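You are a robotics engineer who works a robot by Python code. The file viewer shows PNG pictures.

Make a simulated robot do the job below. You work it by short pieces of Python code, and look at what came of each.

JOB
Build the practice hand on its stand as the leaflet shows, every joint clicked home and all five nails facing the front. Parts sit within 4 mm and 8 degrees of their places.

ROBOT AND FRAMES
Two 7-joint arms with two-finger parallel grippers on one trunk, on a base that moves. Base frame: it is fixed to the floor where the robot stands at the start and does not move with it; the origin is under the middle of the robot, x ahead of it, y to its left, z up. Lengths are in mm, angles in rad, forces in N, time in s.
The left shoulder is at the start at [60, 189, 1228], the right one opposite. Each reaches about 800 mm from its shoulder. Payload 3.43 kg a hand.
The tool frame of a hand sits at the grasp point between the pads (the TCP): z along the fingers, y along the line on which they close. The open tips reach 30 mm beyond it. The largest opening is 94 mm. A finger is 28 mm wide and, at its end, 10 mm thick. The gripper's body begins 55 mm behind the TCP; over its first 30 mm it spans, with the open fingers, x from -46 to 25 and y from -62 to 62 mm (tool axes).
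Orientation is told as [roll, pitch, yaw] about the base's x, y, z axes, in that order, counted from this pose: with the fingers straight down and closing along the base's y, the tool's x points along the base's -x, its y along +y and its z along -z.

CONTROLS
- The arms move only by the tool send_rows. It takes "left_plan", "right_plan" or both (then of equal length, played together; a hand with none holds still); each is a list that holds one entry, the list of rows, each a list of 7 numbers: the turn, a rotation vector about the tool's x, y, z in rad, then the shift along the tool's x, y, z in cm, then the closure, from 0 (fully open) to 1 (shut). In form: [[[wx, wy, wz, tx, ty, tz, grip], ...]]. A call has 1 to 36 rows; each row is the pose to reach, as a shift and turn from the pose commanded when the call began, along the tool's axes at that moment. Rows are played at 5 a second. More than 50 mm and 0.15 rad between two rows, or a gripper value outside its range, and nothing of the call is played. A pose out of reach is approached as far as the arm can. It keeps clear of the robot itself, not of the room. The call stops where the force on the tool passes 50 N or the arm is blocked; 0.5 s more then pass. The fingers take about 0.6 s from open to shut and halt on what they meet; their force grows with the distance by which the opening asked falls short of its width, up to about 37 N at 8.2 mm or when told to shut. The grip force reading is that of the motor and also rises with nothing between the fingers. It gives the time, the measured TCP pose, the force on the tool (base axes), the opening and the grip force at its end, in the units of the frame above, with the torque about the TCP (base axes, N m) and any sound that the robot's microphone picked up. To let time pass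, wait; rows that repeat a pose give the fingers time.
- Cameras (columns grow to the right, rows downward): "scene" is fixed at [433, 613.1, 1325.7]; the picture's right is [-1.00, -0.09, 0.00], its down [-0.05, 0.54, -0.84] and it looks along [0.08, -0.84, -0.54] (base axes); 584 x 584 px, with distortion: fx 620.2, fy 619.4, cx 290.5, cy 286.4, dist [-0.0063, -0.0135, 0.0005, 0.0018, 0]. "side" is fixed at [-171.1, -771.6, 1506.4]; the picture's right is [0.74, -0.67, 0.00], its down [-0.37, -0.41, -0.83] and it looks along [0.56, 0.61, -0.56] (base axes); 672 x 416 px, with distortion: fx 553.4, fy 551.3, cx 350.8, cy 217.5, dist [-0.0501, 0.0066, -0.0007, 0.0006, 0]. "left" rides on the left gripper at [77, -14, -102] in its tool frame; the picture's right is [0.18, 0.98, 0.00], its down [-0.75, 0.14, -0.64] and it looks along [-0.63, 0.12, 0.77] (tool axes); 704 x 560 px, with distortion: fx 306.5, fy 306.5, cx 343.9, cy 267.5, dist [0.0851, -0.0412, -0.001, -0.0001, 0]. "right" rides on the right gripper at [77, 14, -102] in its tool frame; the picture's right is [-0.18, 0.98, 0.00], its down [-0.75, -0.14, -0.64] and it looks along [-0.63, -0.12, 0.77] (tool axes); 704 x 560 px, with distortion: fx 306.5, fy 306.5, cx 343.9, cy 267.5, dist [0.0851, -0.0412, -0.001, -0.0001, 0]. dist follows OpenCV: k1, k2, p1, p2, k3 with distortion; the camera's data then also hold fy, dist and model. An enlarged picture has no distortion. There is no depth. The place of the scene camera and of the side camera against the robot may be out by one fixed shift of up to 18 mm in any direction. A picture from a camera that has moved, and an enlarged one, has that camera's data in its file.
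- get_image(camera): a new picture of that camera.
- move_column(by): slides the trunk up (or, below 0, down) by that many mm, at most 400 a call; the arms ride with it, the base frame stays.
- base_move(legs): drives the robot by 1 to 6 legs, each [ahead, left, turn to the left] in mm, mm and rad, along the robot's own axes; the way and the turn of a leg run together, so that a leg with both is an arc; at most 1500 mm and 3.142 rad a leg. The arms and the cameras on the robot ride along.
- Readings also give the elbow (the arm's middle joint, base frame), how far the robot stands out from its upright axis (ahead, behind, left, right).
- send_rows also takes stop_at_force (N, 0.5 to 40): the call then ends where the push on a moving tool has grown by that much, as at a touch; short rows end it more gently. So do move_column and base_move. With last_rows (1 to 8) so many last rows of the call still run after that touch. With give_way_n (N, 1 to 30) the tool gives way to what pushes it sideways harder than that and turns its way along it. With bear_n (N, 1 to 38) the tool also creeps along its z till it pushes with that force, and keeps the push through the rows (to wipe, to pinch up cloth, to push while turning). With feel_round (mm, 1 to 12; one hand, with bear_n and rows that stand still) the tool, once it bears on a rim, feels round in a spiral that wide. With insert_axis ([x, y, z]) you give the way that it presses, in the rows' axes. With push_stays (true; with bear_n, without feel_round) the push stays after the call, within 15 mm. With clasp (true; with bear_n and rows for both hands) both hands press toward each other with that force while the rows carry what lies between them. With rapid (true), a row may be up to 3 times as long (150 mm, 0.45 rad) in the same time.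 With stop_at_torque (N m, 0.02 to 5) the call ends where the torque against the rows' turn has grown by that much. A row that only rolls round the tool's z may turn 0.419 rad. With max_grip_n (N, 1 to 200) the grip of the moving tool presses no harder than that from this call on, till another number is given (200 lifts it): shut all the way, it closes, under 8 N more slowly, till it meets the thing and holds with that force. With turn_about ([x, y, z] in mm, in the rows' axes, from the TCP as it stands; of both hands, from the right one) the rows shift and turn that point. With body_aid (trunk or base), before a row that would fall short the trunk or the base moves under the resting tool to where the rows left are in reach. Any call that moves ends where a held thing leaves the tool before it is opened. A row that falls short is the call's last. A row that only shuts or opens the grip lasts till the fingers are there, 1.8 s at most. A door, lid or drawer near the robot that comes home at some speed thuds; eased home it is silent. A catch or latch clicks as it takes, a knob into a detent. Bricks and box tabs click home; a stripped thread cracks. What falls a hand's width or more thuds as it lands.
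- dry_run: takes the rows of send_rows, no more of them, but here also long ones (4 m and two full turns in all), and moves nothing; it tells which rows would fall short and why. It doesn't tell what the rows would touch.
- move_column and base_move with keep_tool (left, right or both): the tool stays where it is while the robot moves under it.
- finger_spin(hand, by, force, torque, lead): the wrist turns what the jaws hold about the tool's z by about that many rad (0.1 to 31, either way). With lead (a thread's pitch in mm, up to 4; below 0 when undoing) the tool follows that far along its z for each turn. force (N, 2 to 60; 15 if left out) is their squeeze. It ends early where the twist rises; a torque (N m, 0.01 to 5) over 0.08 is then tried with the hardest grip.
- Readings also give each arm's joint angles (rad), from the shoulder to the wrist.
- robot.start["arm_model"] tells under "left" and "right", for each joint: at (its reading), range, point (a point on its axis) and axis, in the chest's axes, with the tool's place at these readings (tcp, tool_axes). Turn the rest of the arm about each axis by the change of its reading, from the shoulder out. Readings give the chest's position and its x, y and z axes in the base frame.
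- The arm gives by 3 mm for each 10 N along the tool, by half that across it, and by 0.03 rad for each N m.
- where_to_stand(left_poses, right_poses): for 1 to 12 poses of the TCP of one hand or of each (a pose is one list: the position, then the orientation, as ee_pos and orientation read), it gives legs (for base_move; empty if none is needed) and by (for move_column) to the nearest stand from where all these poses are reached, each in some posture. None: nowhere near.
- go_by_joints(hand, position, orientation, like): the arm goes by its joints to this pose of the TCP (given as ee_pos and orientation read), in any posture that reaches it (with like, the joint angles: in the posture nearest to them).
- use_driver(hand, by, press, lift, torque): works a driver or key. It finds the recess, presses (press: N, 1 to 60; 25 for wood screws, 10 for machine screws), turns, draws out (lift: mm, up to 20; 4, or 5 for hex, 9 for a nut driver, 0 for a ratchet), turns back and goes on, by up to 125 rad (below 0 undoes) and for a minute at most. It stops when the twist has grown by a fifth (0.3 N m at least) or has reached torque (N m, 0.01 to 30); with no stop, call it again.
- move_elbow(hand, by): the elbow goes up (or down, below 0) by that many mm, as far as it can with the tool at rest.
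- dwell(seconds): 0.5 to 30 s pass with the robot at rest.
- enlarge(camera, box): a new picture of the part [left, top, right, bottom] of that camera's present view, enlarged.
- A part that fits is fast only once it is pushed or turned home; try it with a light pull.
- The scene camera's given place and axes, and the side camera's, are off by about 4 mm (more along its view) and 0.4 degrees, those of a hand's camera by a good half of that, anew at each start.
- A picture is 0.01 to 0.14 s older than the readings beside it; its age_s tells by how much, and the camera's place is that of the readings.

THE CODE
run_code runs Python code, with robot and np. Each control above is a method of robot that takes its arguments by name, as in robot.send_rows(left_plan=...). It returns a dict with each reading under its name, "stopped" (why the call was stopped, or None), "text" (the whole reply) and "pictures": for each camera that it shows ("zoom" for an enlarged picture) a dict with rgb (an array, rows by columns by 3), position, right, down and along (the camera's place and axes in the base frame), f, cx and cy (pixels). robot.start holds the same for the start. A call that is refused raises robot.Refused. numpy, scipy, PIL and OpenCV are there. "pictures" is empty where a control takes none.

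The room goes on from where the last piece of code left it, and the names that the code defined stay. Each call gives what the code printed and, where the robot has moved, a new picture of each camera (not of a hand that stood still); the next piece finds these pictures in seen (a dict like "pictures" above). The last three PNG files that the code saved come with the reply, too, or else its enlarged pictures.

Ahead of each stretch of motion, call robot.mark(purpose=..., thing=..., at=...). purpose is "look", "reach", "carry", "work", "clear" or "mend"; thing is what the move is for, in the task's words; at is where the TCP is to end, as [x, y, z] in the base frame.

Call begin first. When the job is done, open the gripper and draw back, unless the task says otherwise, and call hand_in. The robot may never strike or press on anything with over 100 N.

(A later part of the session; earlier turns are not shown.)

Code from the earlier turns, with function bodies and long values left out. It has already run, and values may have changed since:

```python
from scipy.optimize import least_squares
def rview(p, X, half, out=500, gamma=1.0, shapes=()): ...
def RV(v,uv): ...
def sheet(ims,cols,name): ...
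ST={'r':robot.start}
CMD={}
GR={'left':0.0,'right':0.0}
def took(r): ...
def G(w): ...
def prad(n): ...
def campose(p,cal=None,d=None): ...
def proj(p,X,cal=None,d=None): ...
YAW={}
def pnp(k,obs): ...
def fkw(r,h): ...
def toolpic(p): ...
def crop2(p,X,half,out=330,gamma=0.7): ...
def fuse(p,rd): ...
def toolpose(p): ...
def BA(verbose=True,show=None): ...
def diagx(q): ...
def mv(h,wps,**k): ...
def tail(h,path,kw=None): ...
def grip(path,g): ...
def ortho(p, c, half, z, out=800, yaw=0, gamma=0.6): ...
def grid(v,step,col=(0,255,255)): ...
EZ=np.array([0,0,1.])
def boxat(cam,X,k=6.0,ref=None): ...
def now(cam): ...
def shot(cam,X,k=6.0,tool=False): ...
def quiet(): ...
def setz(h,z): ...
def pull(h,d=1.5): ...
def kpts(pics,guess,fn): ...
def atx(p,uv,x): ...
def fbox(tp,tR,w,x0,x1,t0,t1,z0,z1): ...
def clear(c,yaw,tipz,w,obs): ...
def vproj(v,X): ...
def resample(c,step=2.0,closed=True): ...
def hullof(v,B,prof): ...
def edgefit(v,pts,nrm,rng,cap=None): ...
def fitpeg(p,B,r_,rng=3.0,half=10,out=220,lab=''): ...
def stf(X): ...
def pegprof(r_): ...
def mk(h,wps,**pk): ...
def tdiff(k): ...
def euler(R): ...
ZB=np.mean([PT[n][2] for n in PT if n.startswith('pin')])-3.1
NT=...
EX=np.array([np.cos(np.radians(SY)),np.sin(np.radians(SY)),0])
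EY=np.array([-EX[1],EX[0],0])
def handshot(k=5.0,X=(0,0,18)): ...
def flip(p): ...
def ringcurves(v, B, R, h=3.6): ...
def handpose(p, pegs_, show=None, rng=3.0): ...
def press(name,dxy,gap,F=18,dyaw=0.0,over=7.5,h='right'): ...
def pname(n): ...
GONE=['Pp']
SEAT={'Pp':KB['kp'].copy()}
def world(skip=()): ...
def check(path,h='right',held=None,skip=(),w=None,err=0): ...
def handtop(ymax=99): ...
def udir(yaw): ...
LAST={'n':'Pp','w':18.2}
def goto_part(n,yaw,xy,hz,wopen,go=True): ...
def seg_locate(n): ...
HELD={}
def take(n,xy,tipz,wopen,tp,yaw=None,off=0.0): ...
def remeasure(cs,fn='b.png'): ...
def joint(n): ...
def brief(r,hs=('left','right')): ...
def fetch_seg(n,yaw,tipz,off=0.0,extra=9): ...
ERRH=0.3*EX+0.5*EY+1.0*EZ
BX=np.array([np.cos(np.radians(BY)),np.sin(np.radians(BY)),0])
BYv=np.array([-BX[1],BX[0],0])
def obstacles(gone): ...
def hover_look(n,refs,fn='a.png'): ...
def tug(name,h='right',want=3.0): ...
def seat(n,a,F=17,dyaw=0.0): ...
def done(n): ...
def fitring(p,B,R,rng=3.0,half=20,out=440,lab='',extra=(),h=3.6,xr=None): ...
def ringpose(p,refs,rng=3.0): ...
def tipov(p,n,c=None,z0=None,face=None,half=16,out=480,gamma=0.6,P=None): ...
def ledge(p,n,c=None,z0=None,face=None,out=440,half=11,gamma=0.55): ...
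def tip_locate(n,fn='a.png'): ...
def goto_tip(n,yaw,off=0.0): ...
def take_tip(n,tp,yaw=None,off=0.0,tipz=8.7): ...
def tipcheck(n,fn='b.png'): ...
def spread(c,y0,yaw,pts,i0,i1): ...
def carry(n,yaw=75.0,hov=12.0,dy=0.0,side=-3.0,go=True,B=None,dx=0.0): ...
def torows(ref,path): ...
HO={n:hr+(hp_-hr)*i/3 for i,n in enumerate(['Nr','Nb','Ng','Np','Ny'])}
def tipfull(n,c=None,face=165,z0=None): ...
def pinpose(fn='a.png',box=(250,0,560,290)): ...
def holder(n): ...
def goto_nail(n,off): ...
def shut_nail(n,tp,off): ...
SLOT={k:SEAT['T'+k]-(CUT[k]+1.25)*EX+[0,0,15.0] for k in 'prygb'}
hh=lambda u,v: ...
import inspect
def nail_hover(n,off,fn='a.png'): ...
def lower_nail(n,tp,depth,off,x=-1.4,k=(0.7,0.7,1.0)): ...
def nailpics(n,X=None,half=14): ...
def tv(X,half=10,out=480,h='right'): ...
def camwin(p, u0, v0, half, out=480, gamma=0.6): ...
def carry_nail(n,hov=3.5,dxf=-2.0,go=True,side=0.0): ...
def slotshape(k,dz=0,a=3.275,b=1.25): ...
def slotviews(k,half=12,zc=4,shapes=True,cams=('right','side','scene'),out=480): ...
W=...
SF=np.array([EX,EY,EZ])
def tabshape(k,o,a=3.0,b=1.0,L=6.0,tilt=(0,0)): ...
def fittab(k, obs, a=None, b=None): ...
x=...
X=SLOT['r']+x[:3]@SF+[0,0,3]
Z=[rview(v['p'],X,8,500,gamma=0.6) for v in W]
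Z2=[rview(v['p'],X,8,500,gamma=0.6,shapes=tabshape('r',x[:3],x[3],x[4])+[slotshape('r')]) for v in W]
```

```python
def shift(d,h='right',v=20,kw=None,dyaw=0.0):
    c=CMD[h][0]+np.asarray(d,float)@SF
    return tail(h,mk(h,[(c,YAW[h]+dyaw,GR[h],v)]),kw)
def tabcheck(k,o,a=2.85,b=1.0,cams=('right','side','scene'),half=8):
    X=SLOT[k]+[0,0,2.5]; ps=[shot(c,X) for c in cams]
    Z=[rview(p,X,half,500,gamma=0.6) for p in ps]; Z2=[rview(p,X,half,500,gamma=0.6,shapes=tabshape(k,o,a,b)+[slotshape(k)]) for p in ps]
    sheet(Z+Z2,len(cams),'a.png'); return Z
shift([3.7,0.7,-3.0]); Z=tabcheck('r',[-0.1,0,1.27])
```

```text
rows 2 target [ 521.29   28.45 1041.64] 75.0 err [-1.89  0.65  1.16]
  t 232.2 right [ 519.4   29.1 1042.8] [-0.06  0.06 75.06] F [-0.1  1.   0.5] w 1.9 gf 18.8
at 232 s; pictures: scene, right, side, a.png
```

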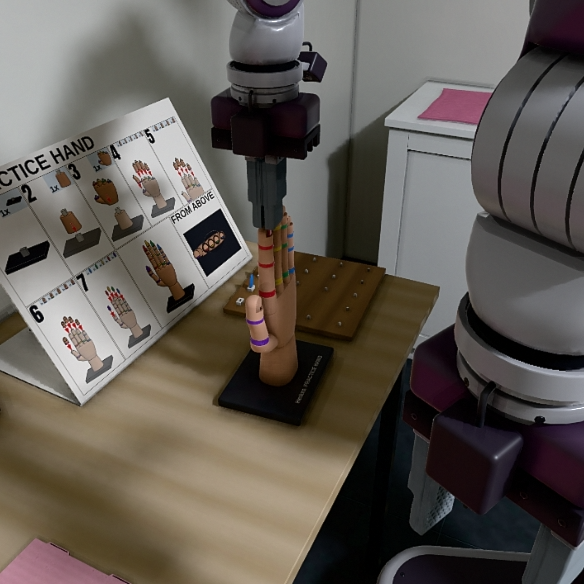

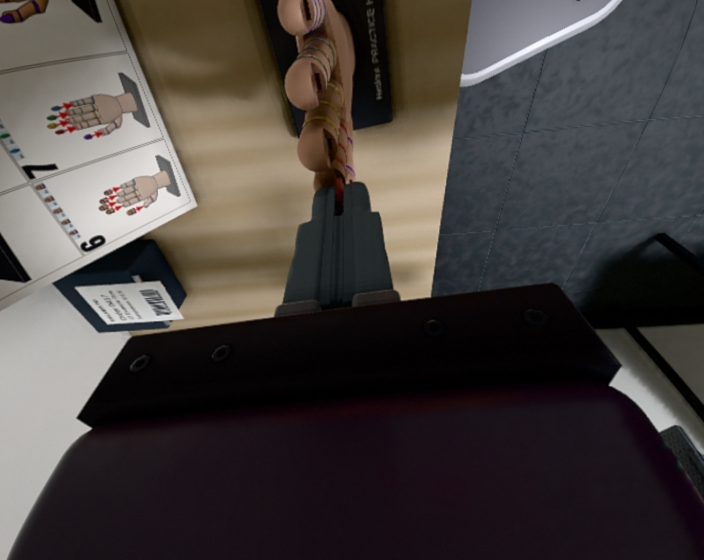

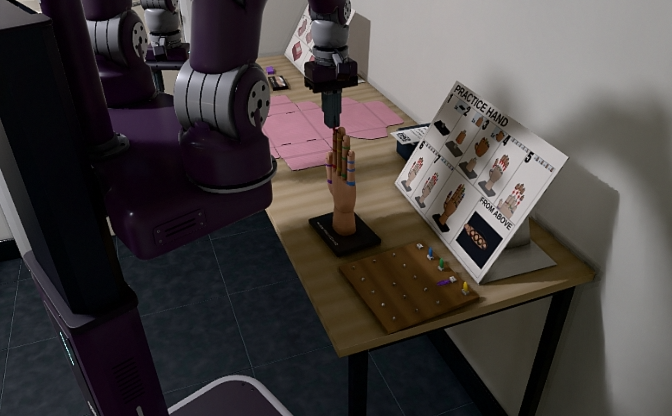

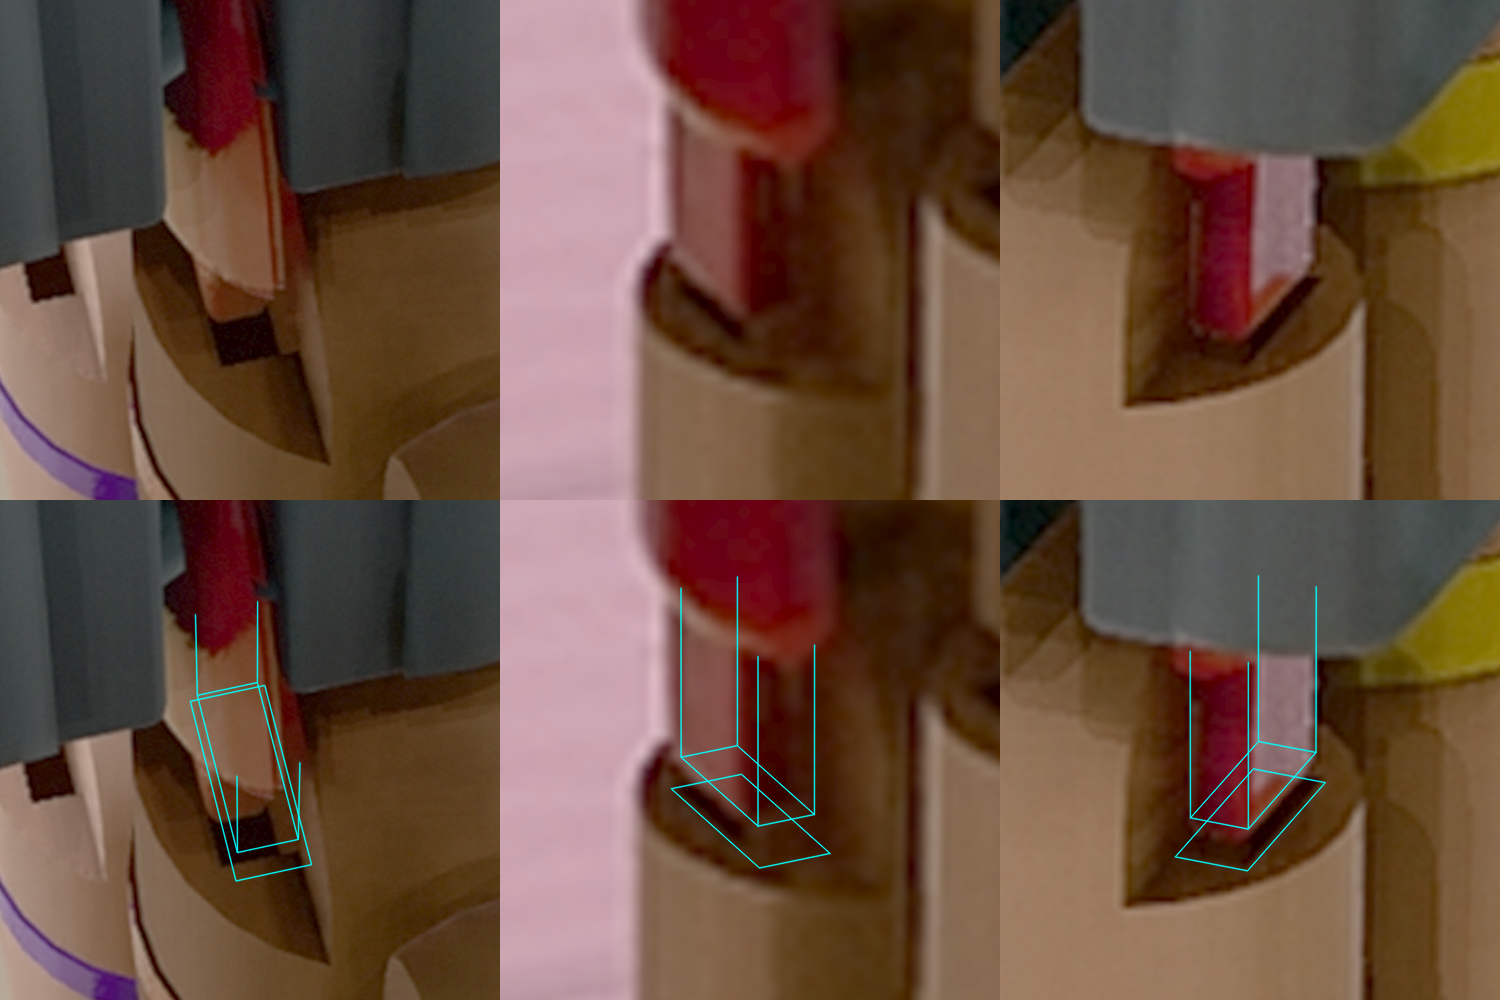

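```python
def press_nail(n,dxy,gap,F=12,h='right',over=6.0):
    c=CMD[h][0]+dxy[0]*EX+dxy[1]*EY; y=YAW[h]; z0=ST['r'][h+'_ee_pos'][2]; o=[0,0,y]
    robot.mark(purpose='work',thing=pname(n),at=[float(c[0]),float(c[1]),float(c[2]-gap-6)])
    zs=[0.2*gap,gap+0.3]+list(np.arange(gap+2.5,gap+6+over+0.1,2.5))
    r=tail(h,[(c-[0,0,z],o,GR[h]) for z in zs],dict(stop_at_force=F))
    sank=z0-r[h+'_ee_pos'][2]; snap='snap' in r['text'] or 'click' in r['text']
    if r['stopped']: CMD[h]=(np.r_[c[:2],c[2]-sank],CMD[h][1])
    print('sank %.1f of %.1f, snap %s'%(sank,gap+6,snap)); return snap
ok=press_nail('Nr',(0.35,-0.4),1.1)
W=slotviews('r',half=14,zc=5); sheet(W,3,'a.png')
```

```text
rows 6 target [ 521.53   27.97 1030.54] 75.0 err [-1.53  1.03  4.16]
  t 233.6 right [ 520.    29.  1034.7] [-0.06  0.17 75.  ] F [-3.  -0.7 12. ] w 1.9 gf 19.2
  | heard: snap
sank 8.1 of 7.1, snap True
at 234 s; pictures: scene, right, side, a.png
```

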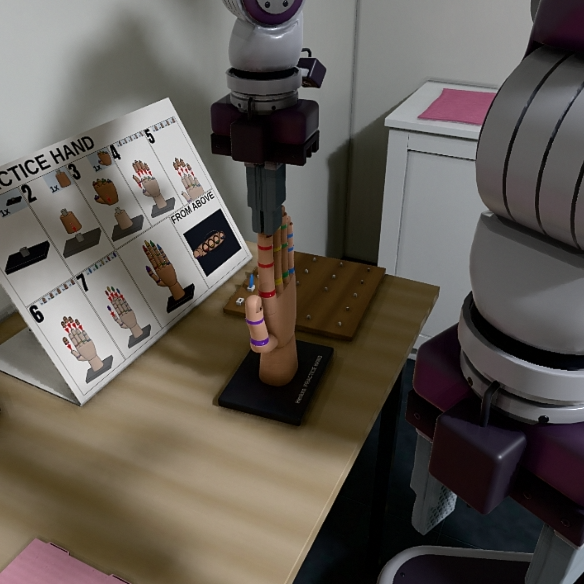

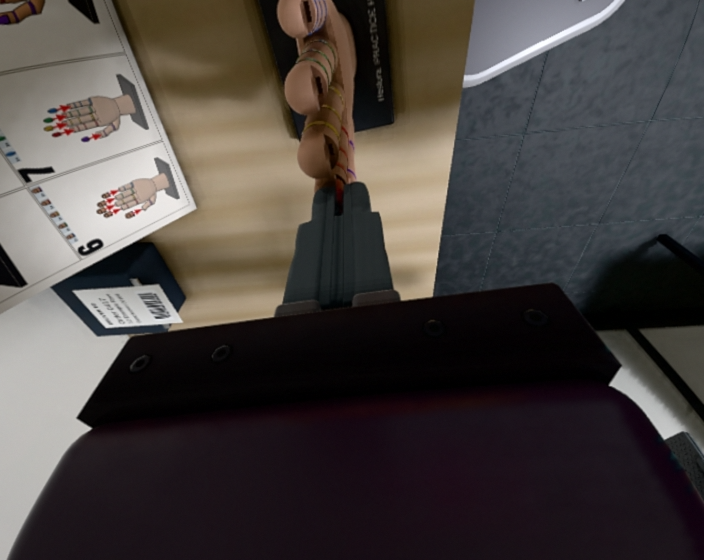

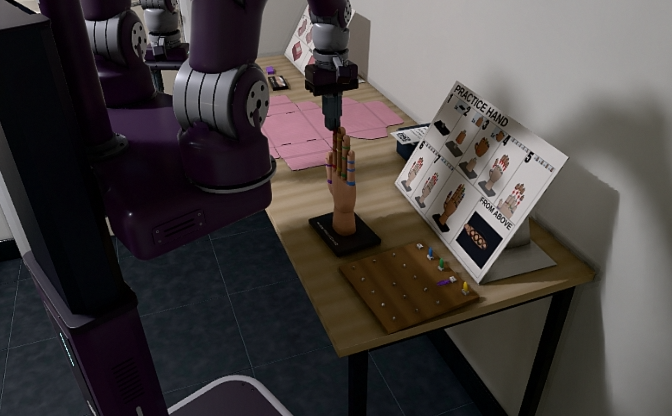

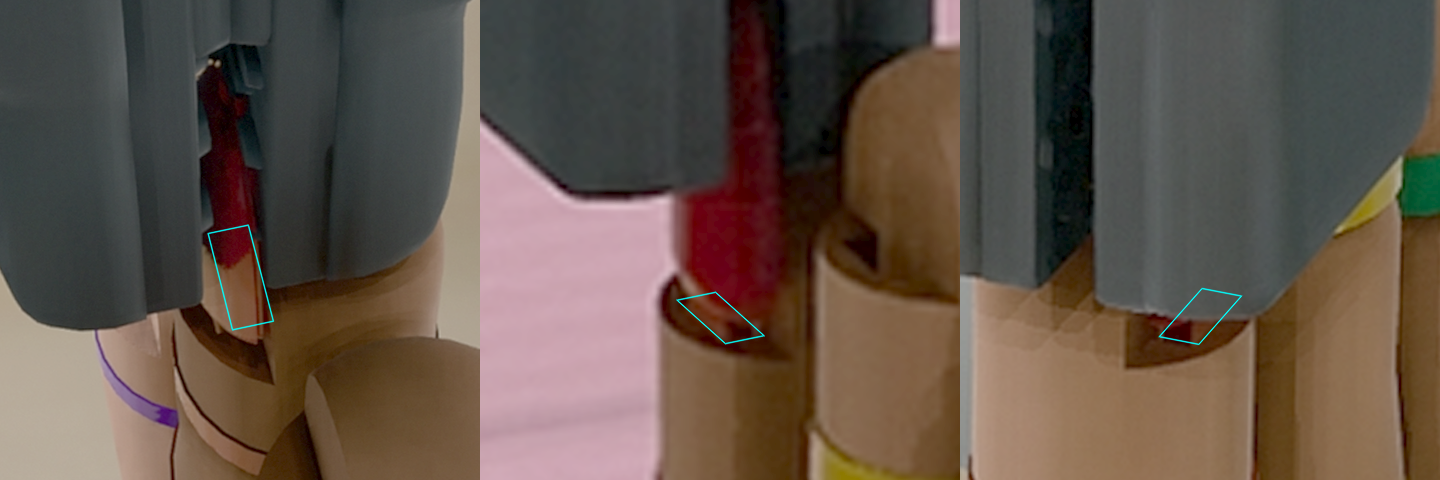

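```python
def tug_nail(n,h='right',want=2.2):
    z0=ST['r'][h+'_ee_pos'][2]; tot=0
    for it in range(2):
        fz=ST['r'][h+'_wrist_force'][2]; d=float(np.clip((fz+want)/(3.3 if it==0 else 3.6),0.6,6.5)); tot+=d
        robot.mark(purpose='work',thing=pname(n),at=[float(x) for x in CMD[h][0]+[0,0,d]])
        r=pull(h,d); dz=r[h+'_ee_pos'][2]-z0; f=r[h+'_wrist_force'][2]
        if f<-1.2 or dz>1.8: break
    print('TUG %.1f mm asked, rose %.1f, Fz %.1f'%(tot,dz,f)); return f<-1.2 and dz<1.8
ok=tug_nail('Nr'); print(ok)
W1=slotviews('r',half=14,zc=5); sheet(W+W1,3,'a.png')
```

```text
rows 3 target [ 521.53   27.97 1034.84] 75.0 err [-1.43  0.23  1.86]
  t 234.3 right [ 520.1   28.2 1036.7] [ 0.06  0.17 75.  ] F [-1.6 -0.4  1.4] w 1.9 gf 19.4
TUG 4.3 mm asked, rose 2.0, Fz 1.4
False
at 234 s; pictures: scene, side, a.png
```

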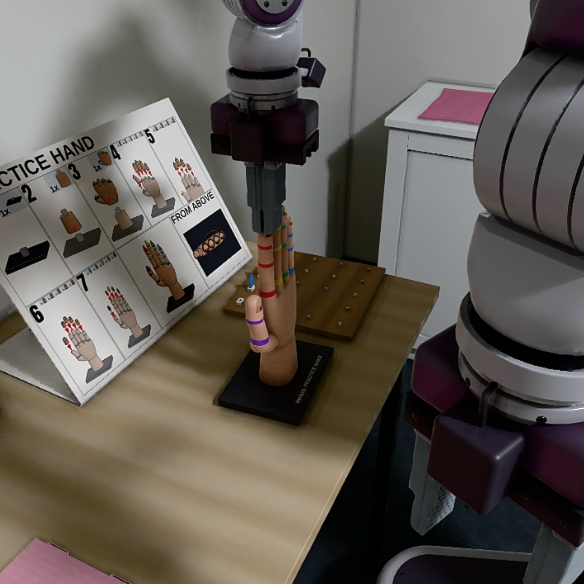

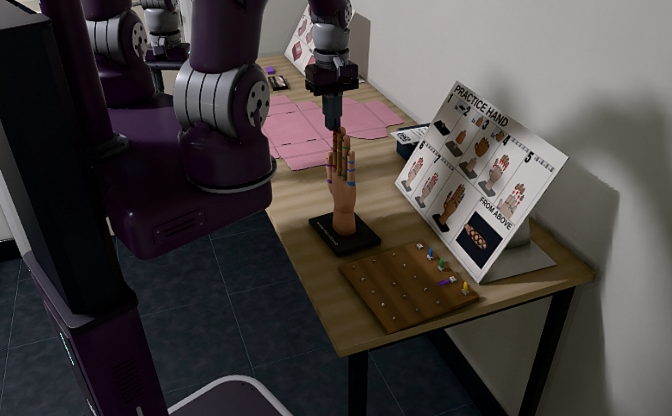

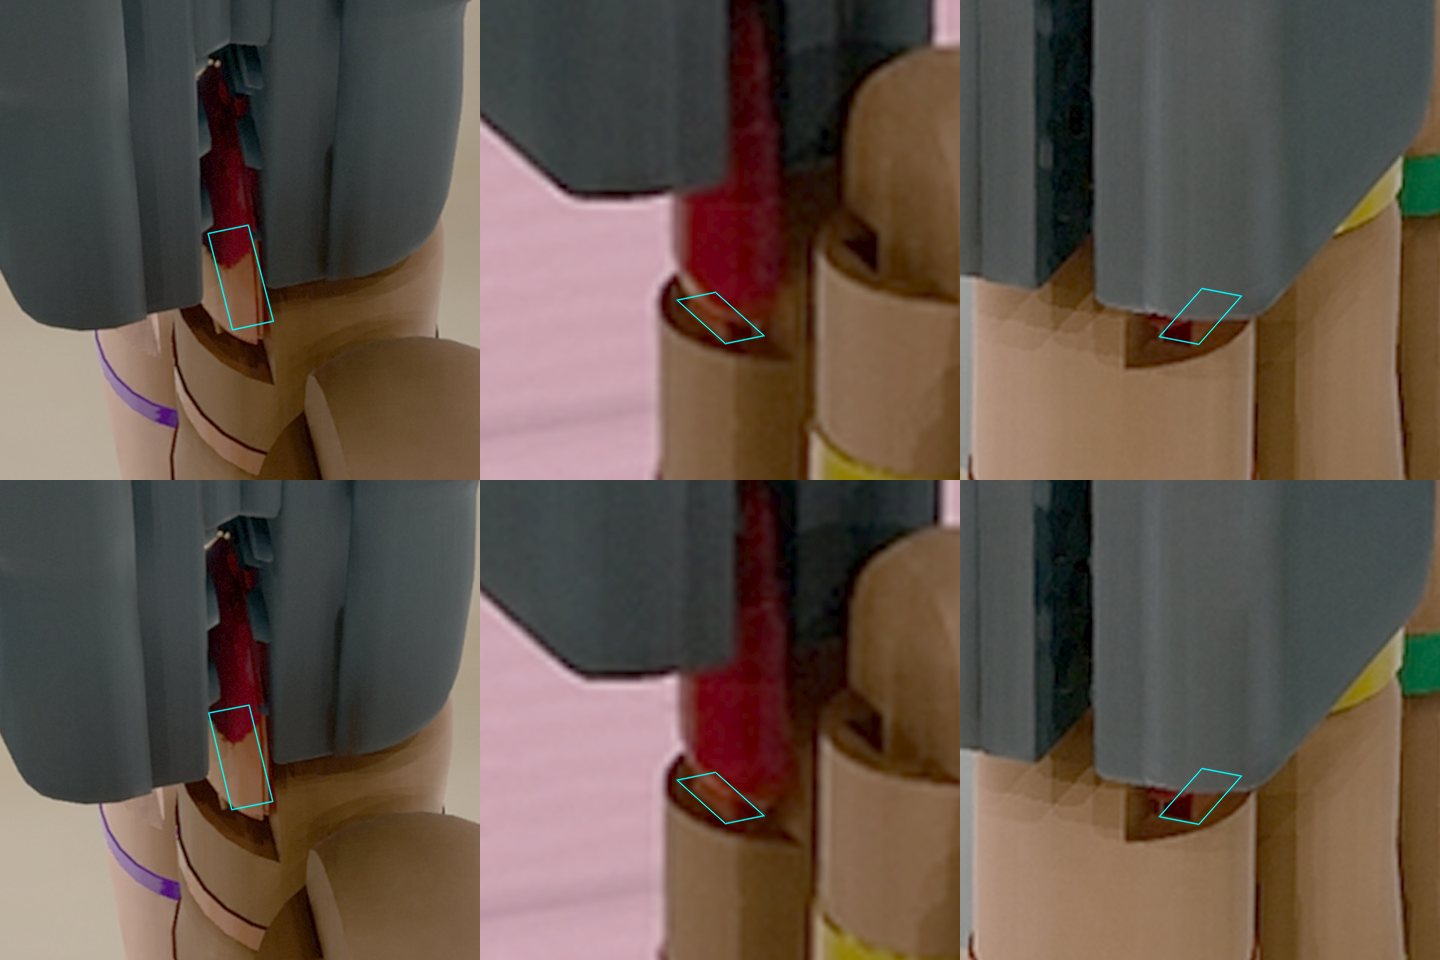

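```python
robot.mark(purpose='work',thing=pname('Nr'),at=[float(x) for x in CMD['right'][0]+[0,0,1.3]])
r=pull('right',1.3)
W2=slotviews('r',half=14,zc=5); sheet(W1+W2,3,'a.png')
```

```text
rows 3 target [ 521.53   27.97 1036.14] 75.0 err [-1.33  0.63  0.56]
  t 235.0 right [ 520.2   28.6 1036.7] [ 0.06  0.34 75.11] F [-0.6 -0.4 -1.2] w 1.9 gf 19.5
at 235 s; pictures: scene, side, a.png
```

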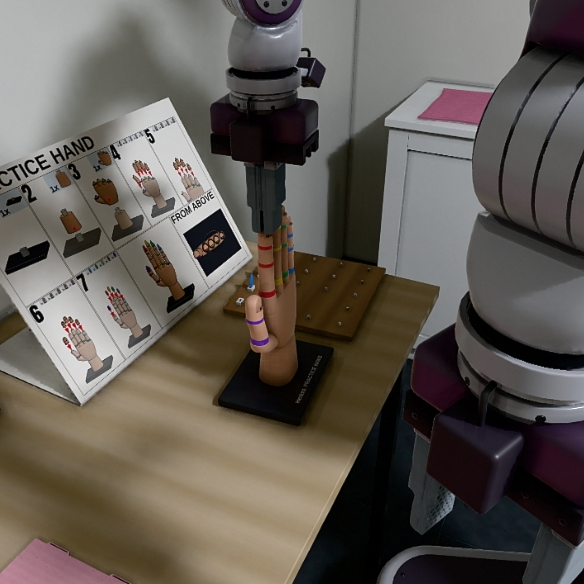

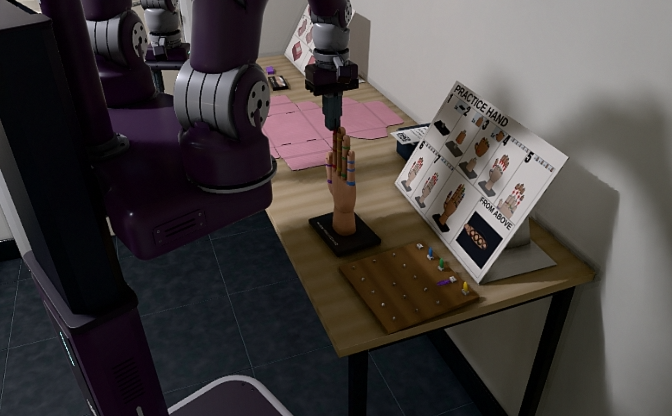

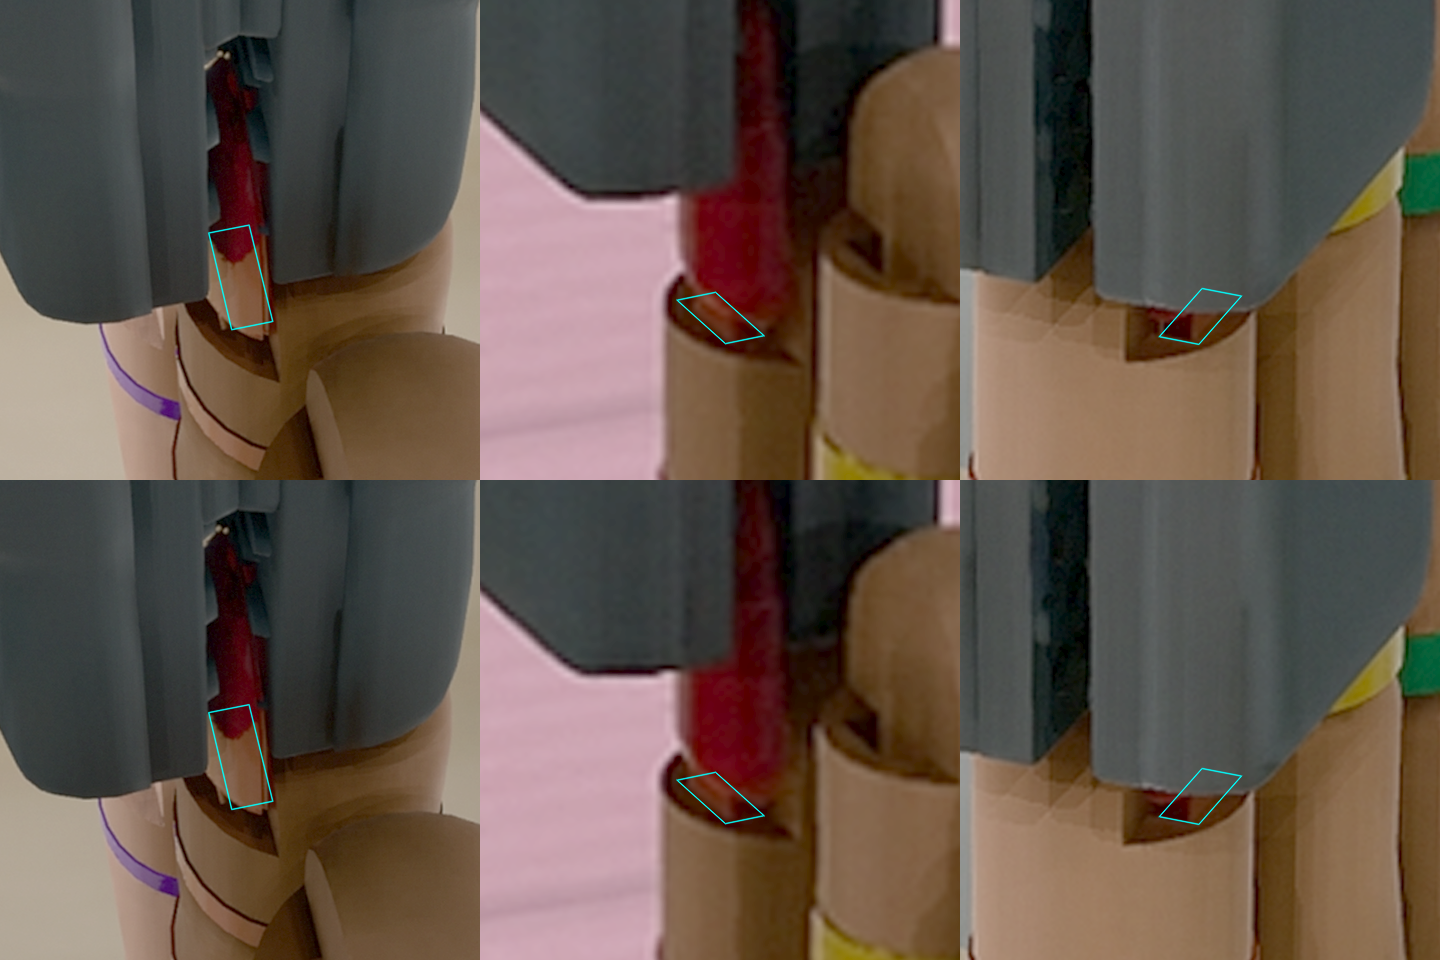

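```python
SEAT['Nr']=SLOT['r']+[0,0,1.0]-0.7*EX
def goto_nail2(n,off):
    xy=(HO[n]-1.4*BX+off*BYv)[:2]
    if not goto_part(n,74.1,xy,NT[n][2]+6+30.2,17): return None
    return nail_hover(n,off)
tp=goto_nail2('Ny',0.0)
W=slotviews('r',half=22,zc=10,cams=('side','scene'),shapes=False); sheet(W,2,'b.png')
```

```text
clearance {'tip': (2.7, 'Nr', 0), 'fing': (16.9, 'Nr', 0), 'body': (74.7, 'Nr', 0), 'cam': (89.7, 'Ty', 0)}
rows 17 target [ 545.83 -328.84  836.91] 74.1 err [0.47 0.64 2.49]
  t 240.4 right [ 546.3 -328.2  839.4] [ 0.11 -0.17 74.2 ] F [-0.5  0.5  0.2] w 17.3 gf 0.1
['pinE', 'pinF', 'pinG', 'pinI', 'pinPg', 'pinPp'] res 0.95 tool-cmd [-0.42  0.54  1.18] [ 0.14 -0.1  74.24]
tool rel holder [-1.83  0.53 62.72]
at 240 s; pictures: scene, right, side, a.png, b.png
```

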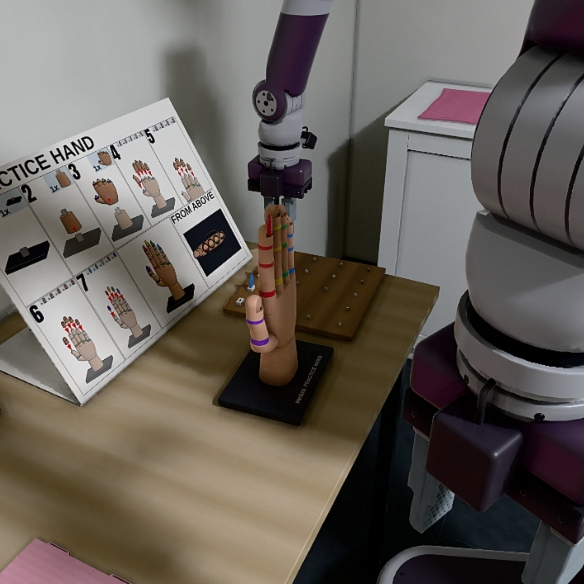

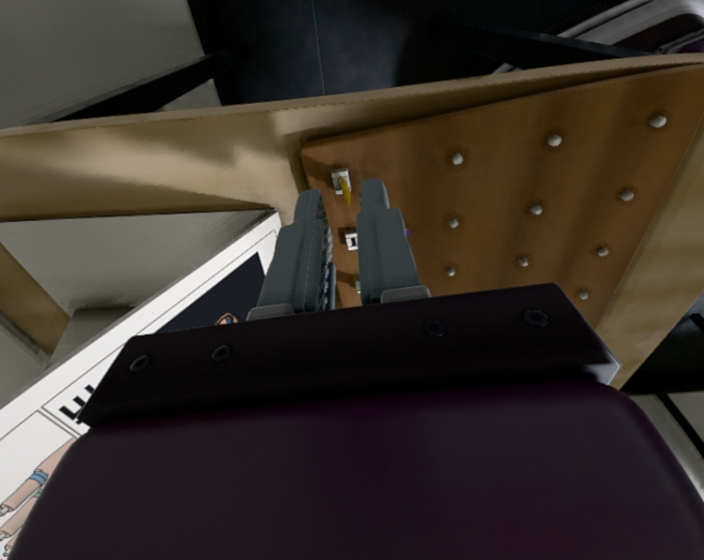

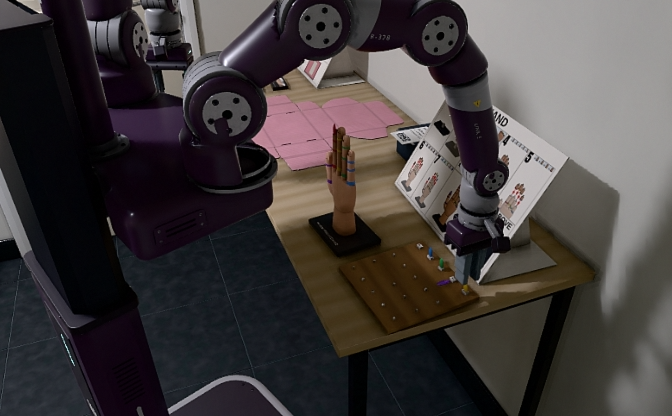

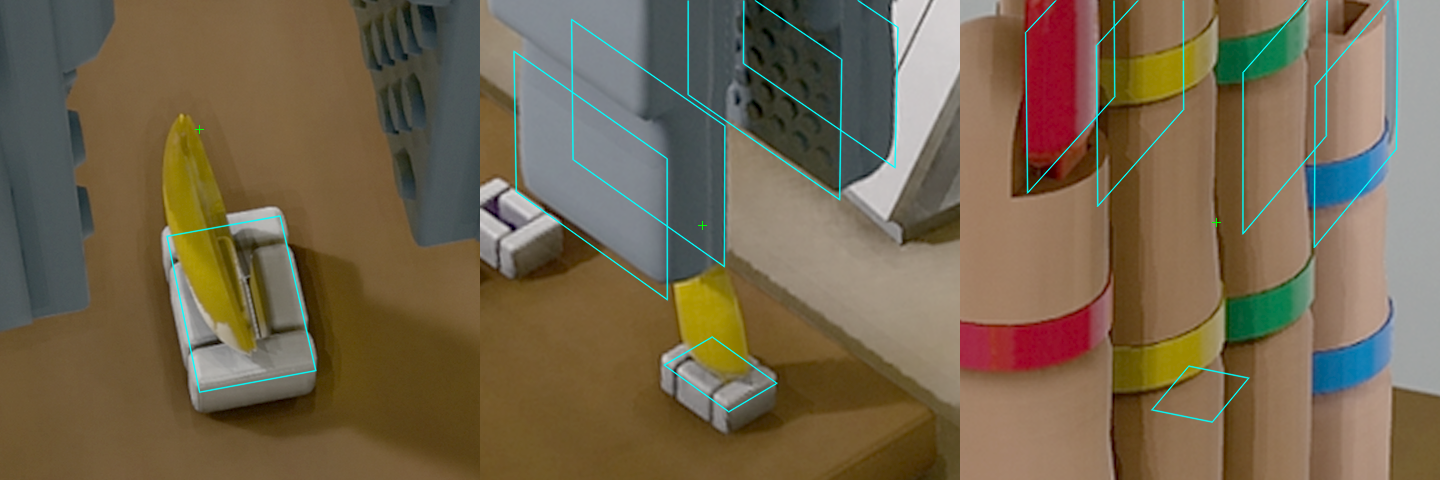

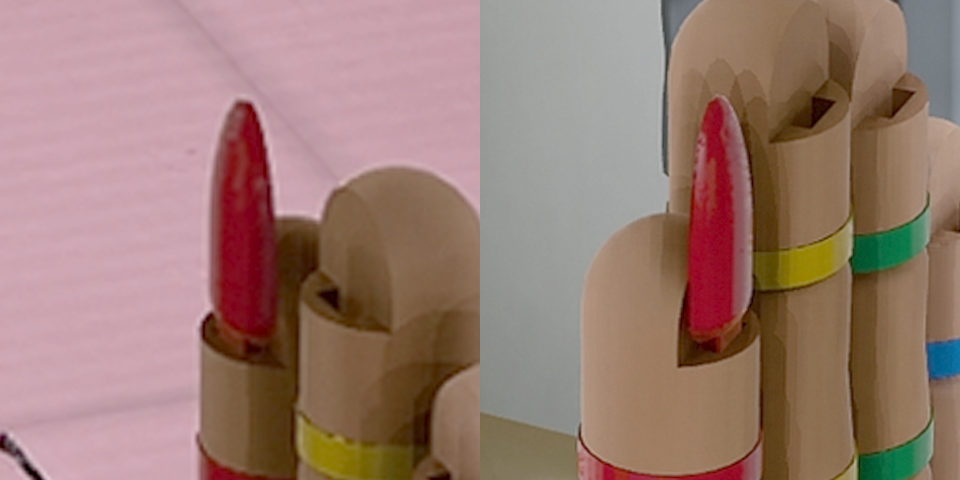

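```python
tp=lower_nail('Ny',tp,12.5,0.0,x=-1.6); print(tp)
```

```text
rows 3 target [ 545.64 -328.79  818.41] 74.1 err [-0.04 -1.01  0.49]
  t 241.4 right [ 545.6 -329.8  818.9] [-0.11 -0.17 74.37] F [-1.2 -0.3 -0.8] w 14.6 gf 0.0
['pinF', 'pinG', 'pinI', 'pinPp'] res 0.92 tool-cmd [-0.12 -0.31  0.55] [-0.08 -0.25 74.31]
tool rel holder [-1.72 -0.31 43.59]
depth 11.95
[ 545.44 -329.05  818.96]
at 241 s; pictures: scene, right, side, a.png
```

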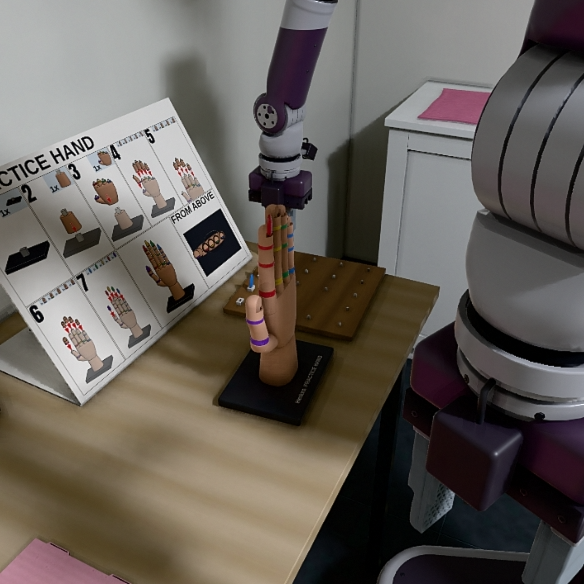

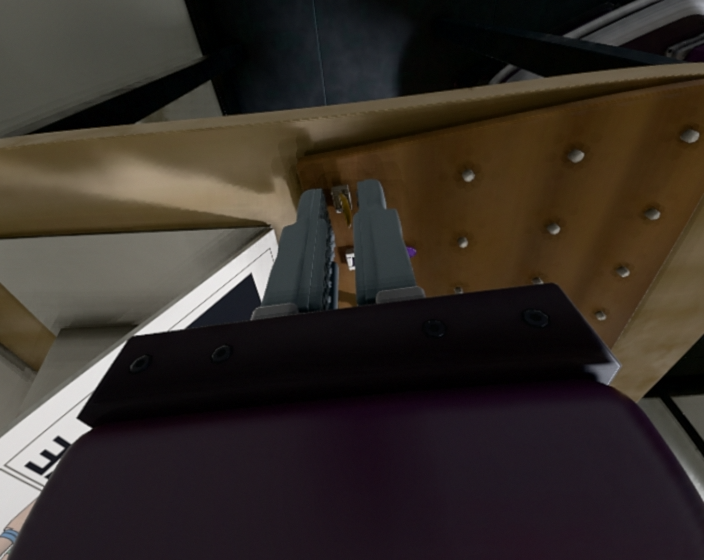

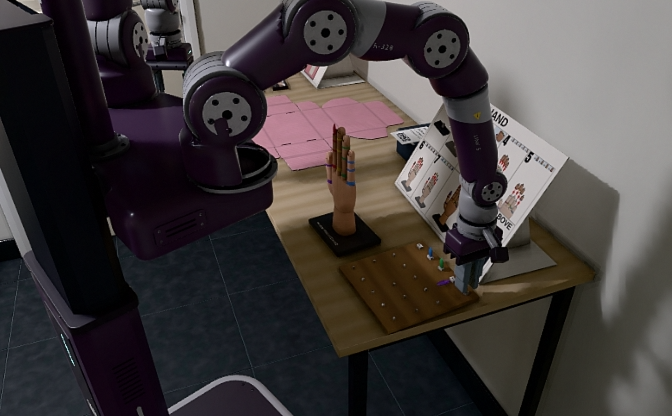

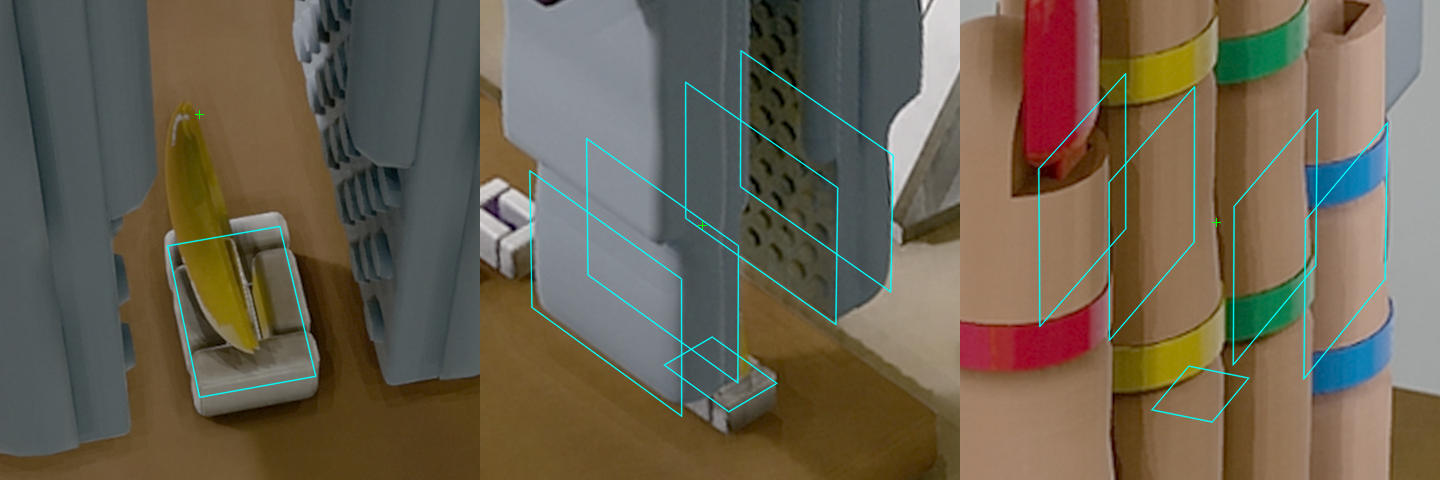

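```python
def shut_nail2(n,tp,off,dx=0.0,dz=0.0):
    c=CMD['right'][0]+dx*BX+[0,0,dz]; y=YAW['right']
    r=tail('right',[(c,[0,0,y],G(9)),(c,[0,0,y],1.0)],dict(max_grip_n=18))
    GONE.append(n); HELD.clear(); HELD.update(n=n,off=off,dz=tp[2]+dz-770.5,dxt=-1.2); LAST.update(n=n,w=r['right_gripper_width'])
    return 1.4<r['right_gripper_width']<2.8
def hoverviews(k,cams=('right','side','scene')):
    W=slotviews(k,shapes=False,out=500,cams=cams); W2=[rview(v['p'],SLOT[k]+[0,0,4],12,500,gamma=0.6,shapes=[slotshape(k)]) for v in W]
    sheet(W+W2,len(cams),'a.png'); return W
src=inspect.getsource(carry_nail).replace("    print([tuple(np.round(stf(q[0]),0)) for q in path])\n",""); exec(src)
if shut_nail2('Ny',tp,-0.7,dx=0.4):
    if carry_nail('Ny',dxf=-1.6): W=hoverviews('y',('side','scene'))
```

```text
rows 2 target [ 546.03 -328.9   818.41] 74.1 err [ 0.07 -1.    0.79]
  t 242.3 right [ 546.1 -329.9  819.2] [ 0.   -0.17 74.37] F [0.2 0.9 2.9] w 1.5 gf 37.1
clearance {'tip': (9.8, 'Ty', 18), 'fing': (24.8, 'Np', 0), 'body': (73.2, 'Np', 0)}
clearance {'tip': (20.3, 'Np', 1), 'fing': (24.8, 'Np', 0), 'body': (73.2, 'Np', 0), 'held': (24.1, 'Nr', 15)}
rows 19 target [ 509.56   -0.27 1057.88] 75.0 err [-1.16 -0.03 -0.38]
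  t 247.1 right [ 508.4   -0.3 1057.5] [ 0.   -0.11 75.11] F [ 0.2 -0.3  0.1] w 1.8 gf 19.0
at 247 s; pictures: scene, right, side, a.png
```

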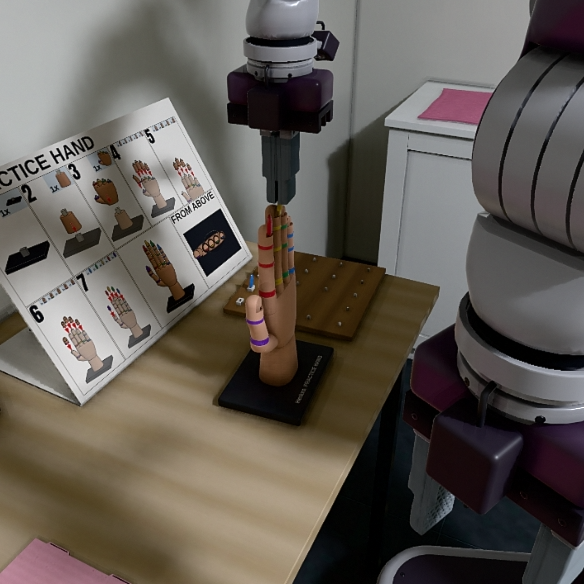

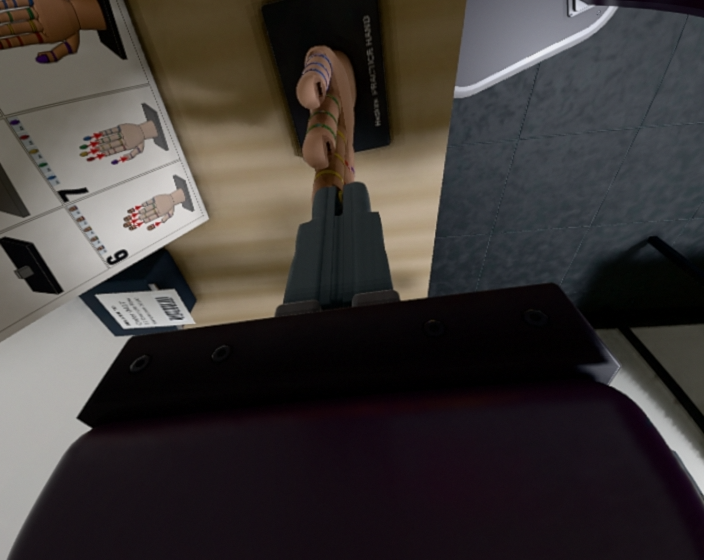

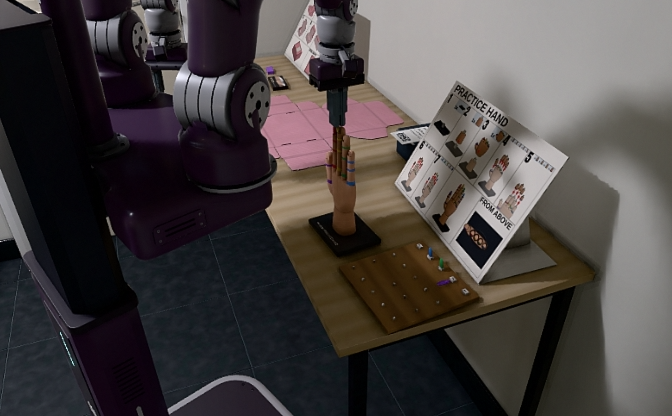

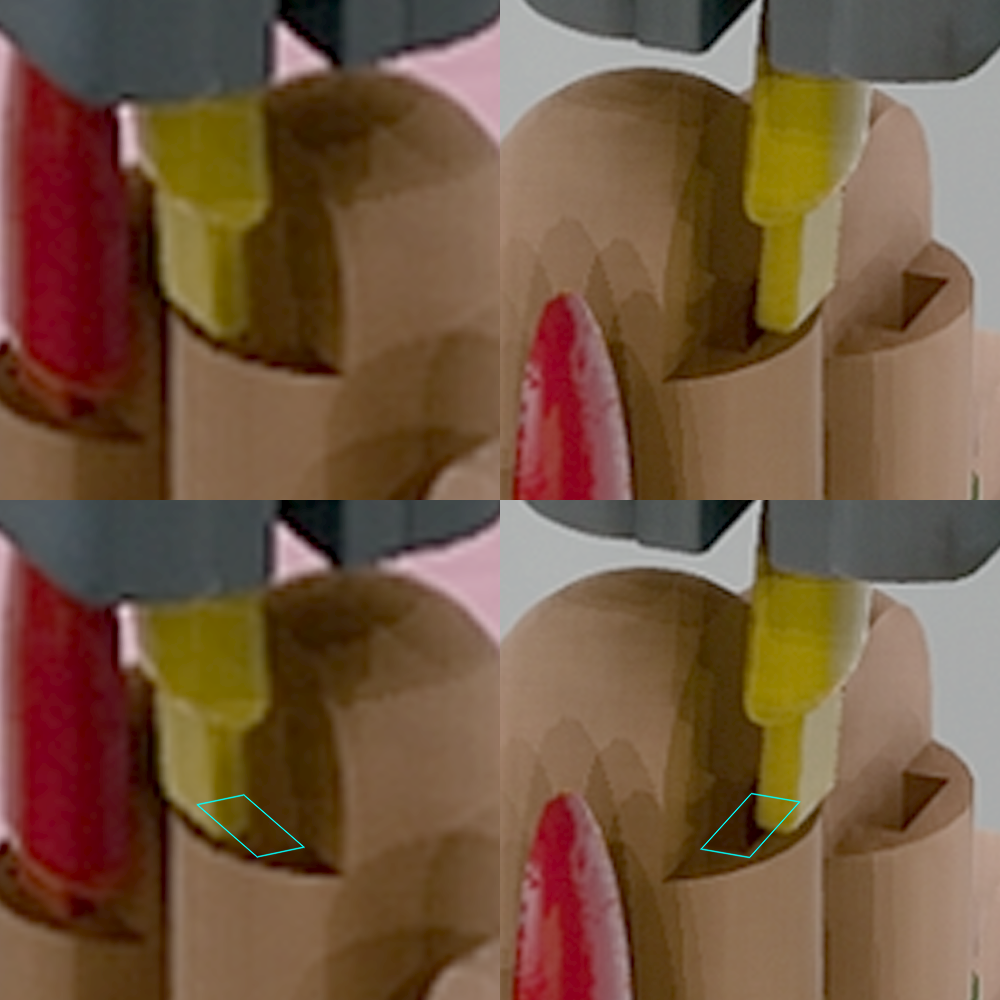

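```python
x=fittab('y',[(W[0],(163,292),-1,1),(W[0],(213,339),-1,-1),(W[0],(247,331),1,-1),(W[1],(293,334),-1,1),(W[1],(335,286),-1,-1),(W[1],(256,326),1,1)])
if x[2]>0.7:
    shift([-x[0]-0.05,-x[1],1.5-x[2]],v=12); Z=tabcheck('y',[0,0,1.5],cams=('side','scene'))
```

```text
tab [-2.4  -0.1   1.31  2.8   0.92] res [ 0.02  0.01  0.07 -0.11  0.1  -0.07  0.03  0.02  0.06  0.05  0.09  0.11]
rows 2 target [ 511.85   -0.79 1058.06] 75.0 err [-0.65  0.49  1.04]
  t 247.8 right [ 511.2   -0.3 1059.1] [ 0.06 -0.11 75.23] F [-0.7  0.7  0. ] w 1.8 gf 19.6
at 248 s; pictures: scene, side, a.png
```

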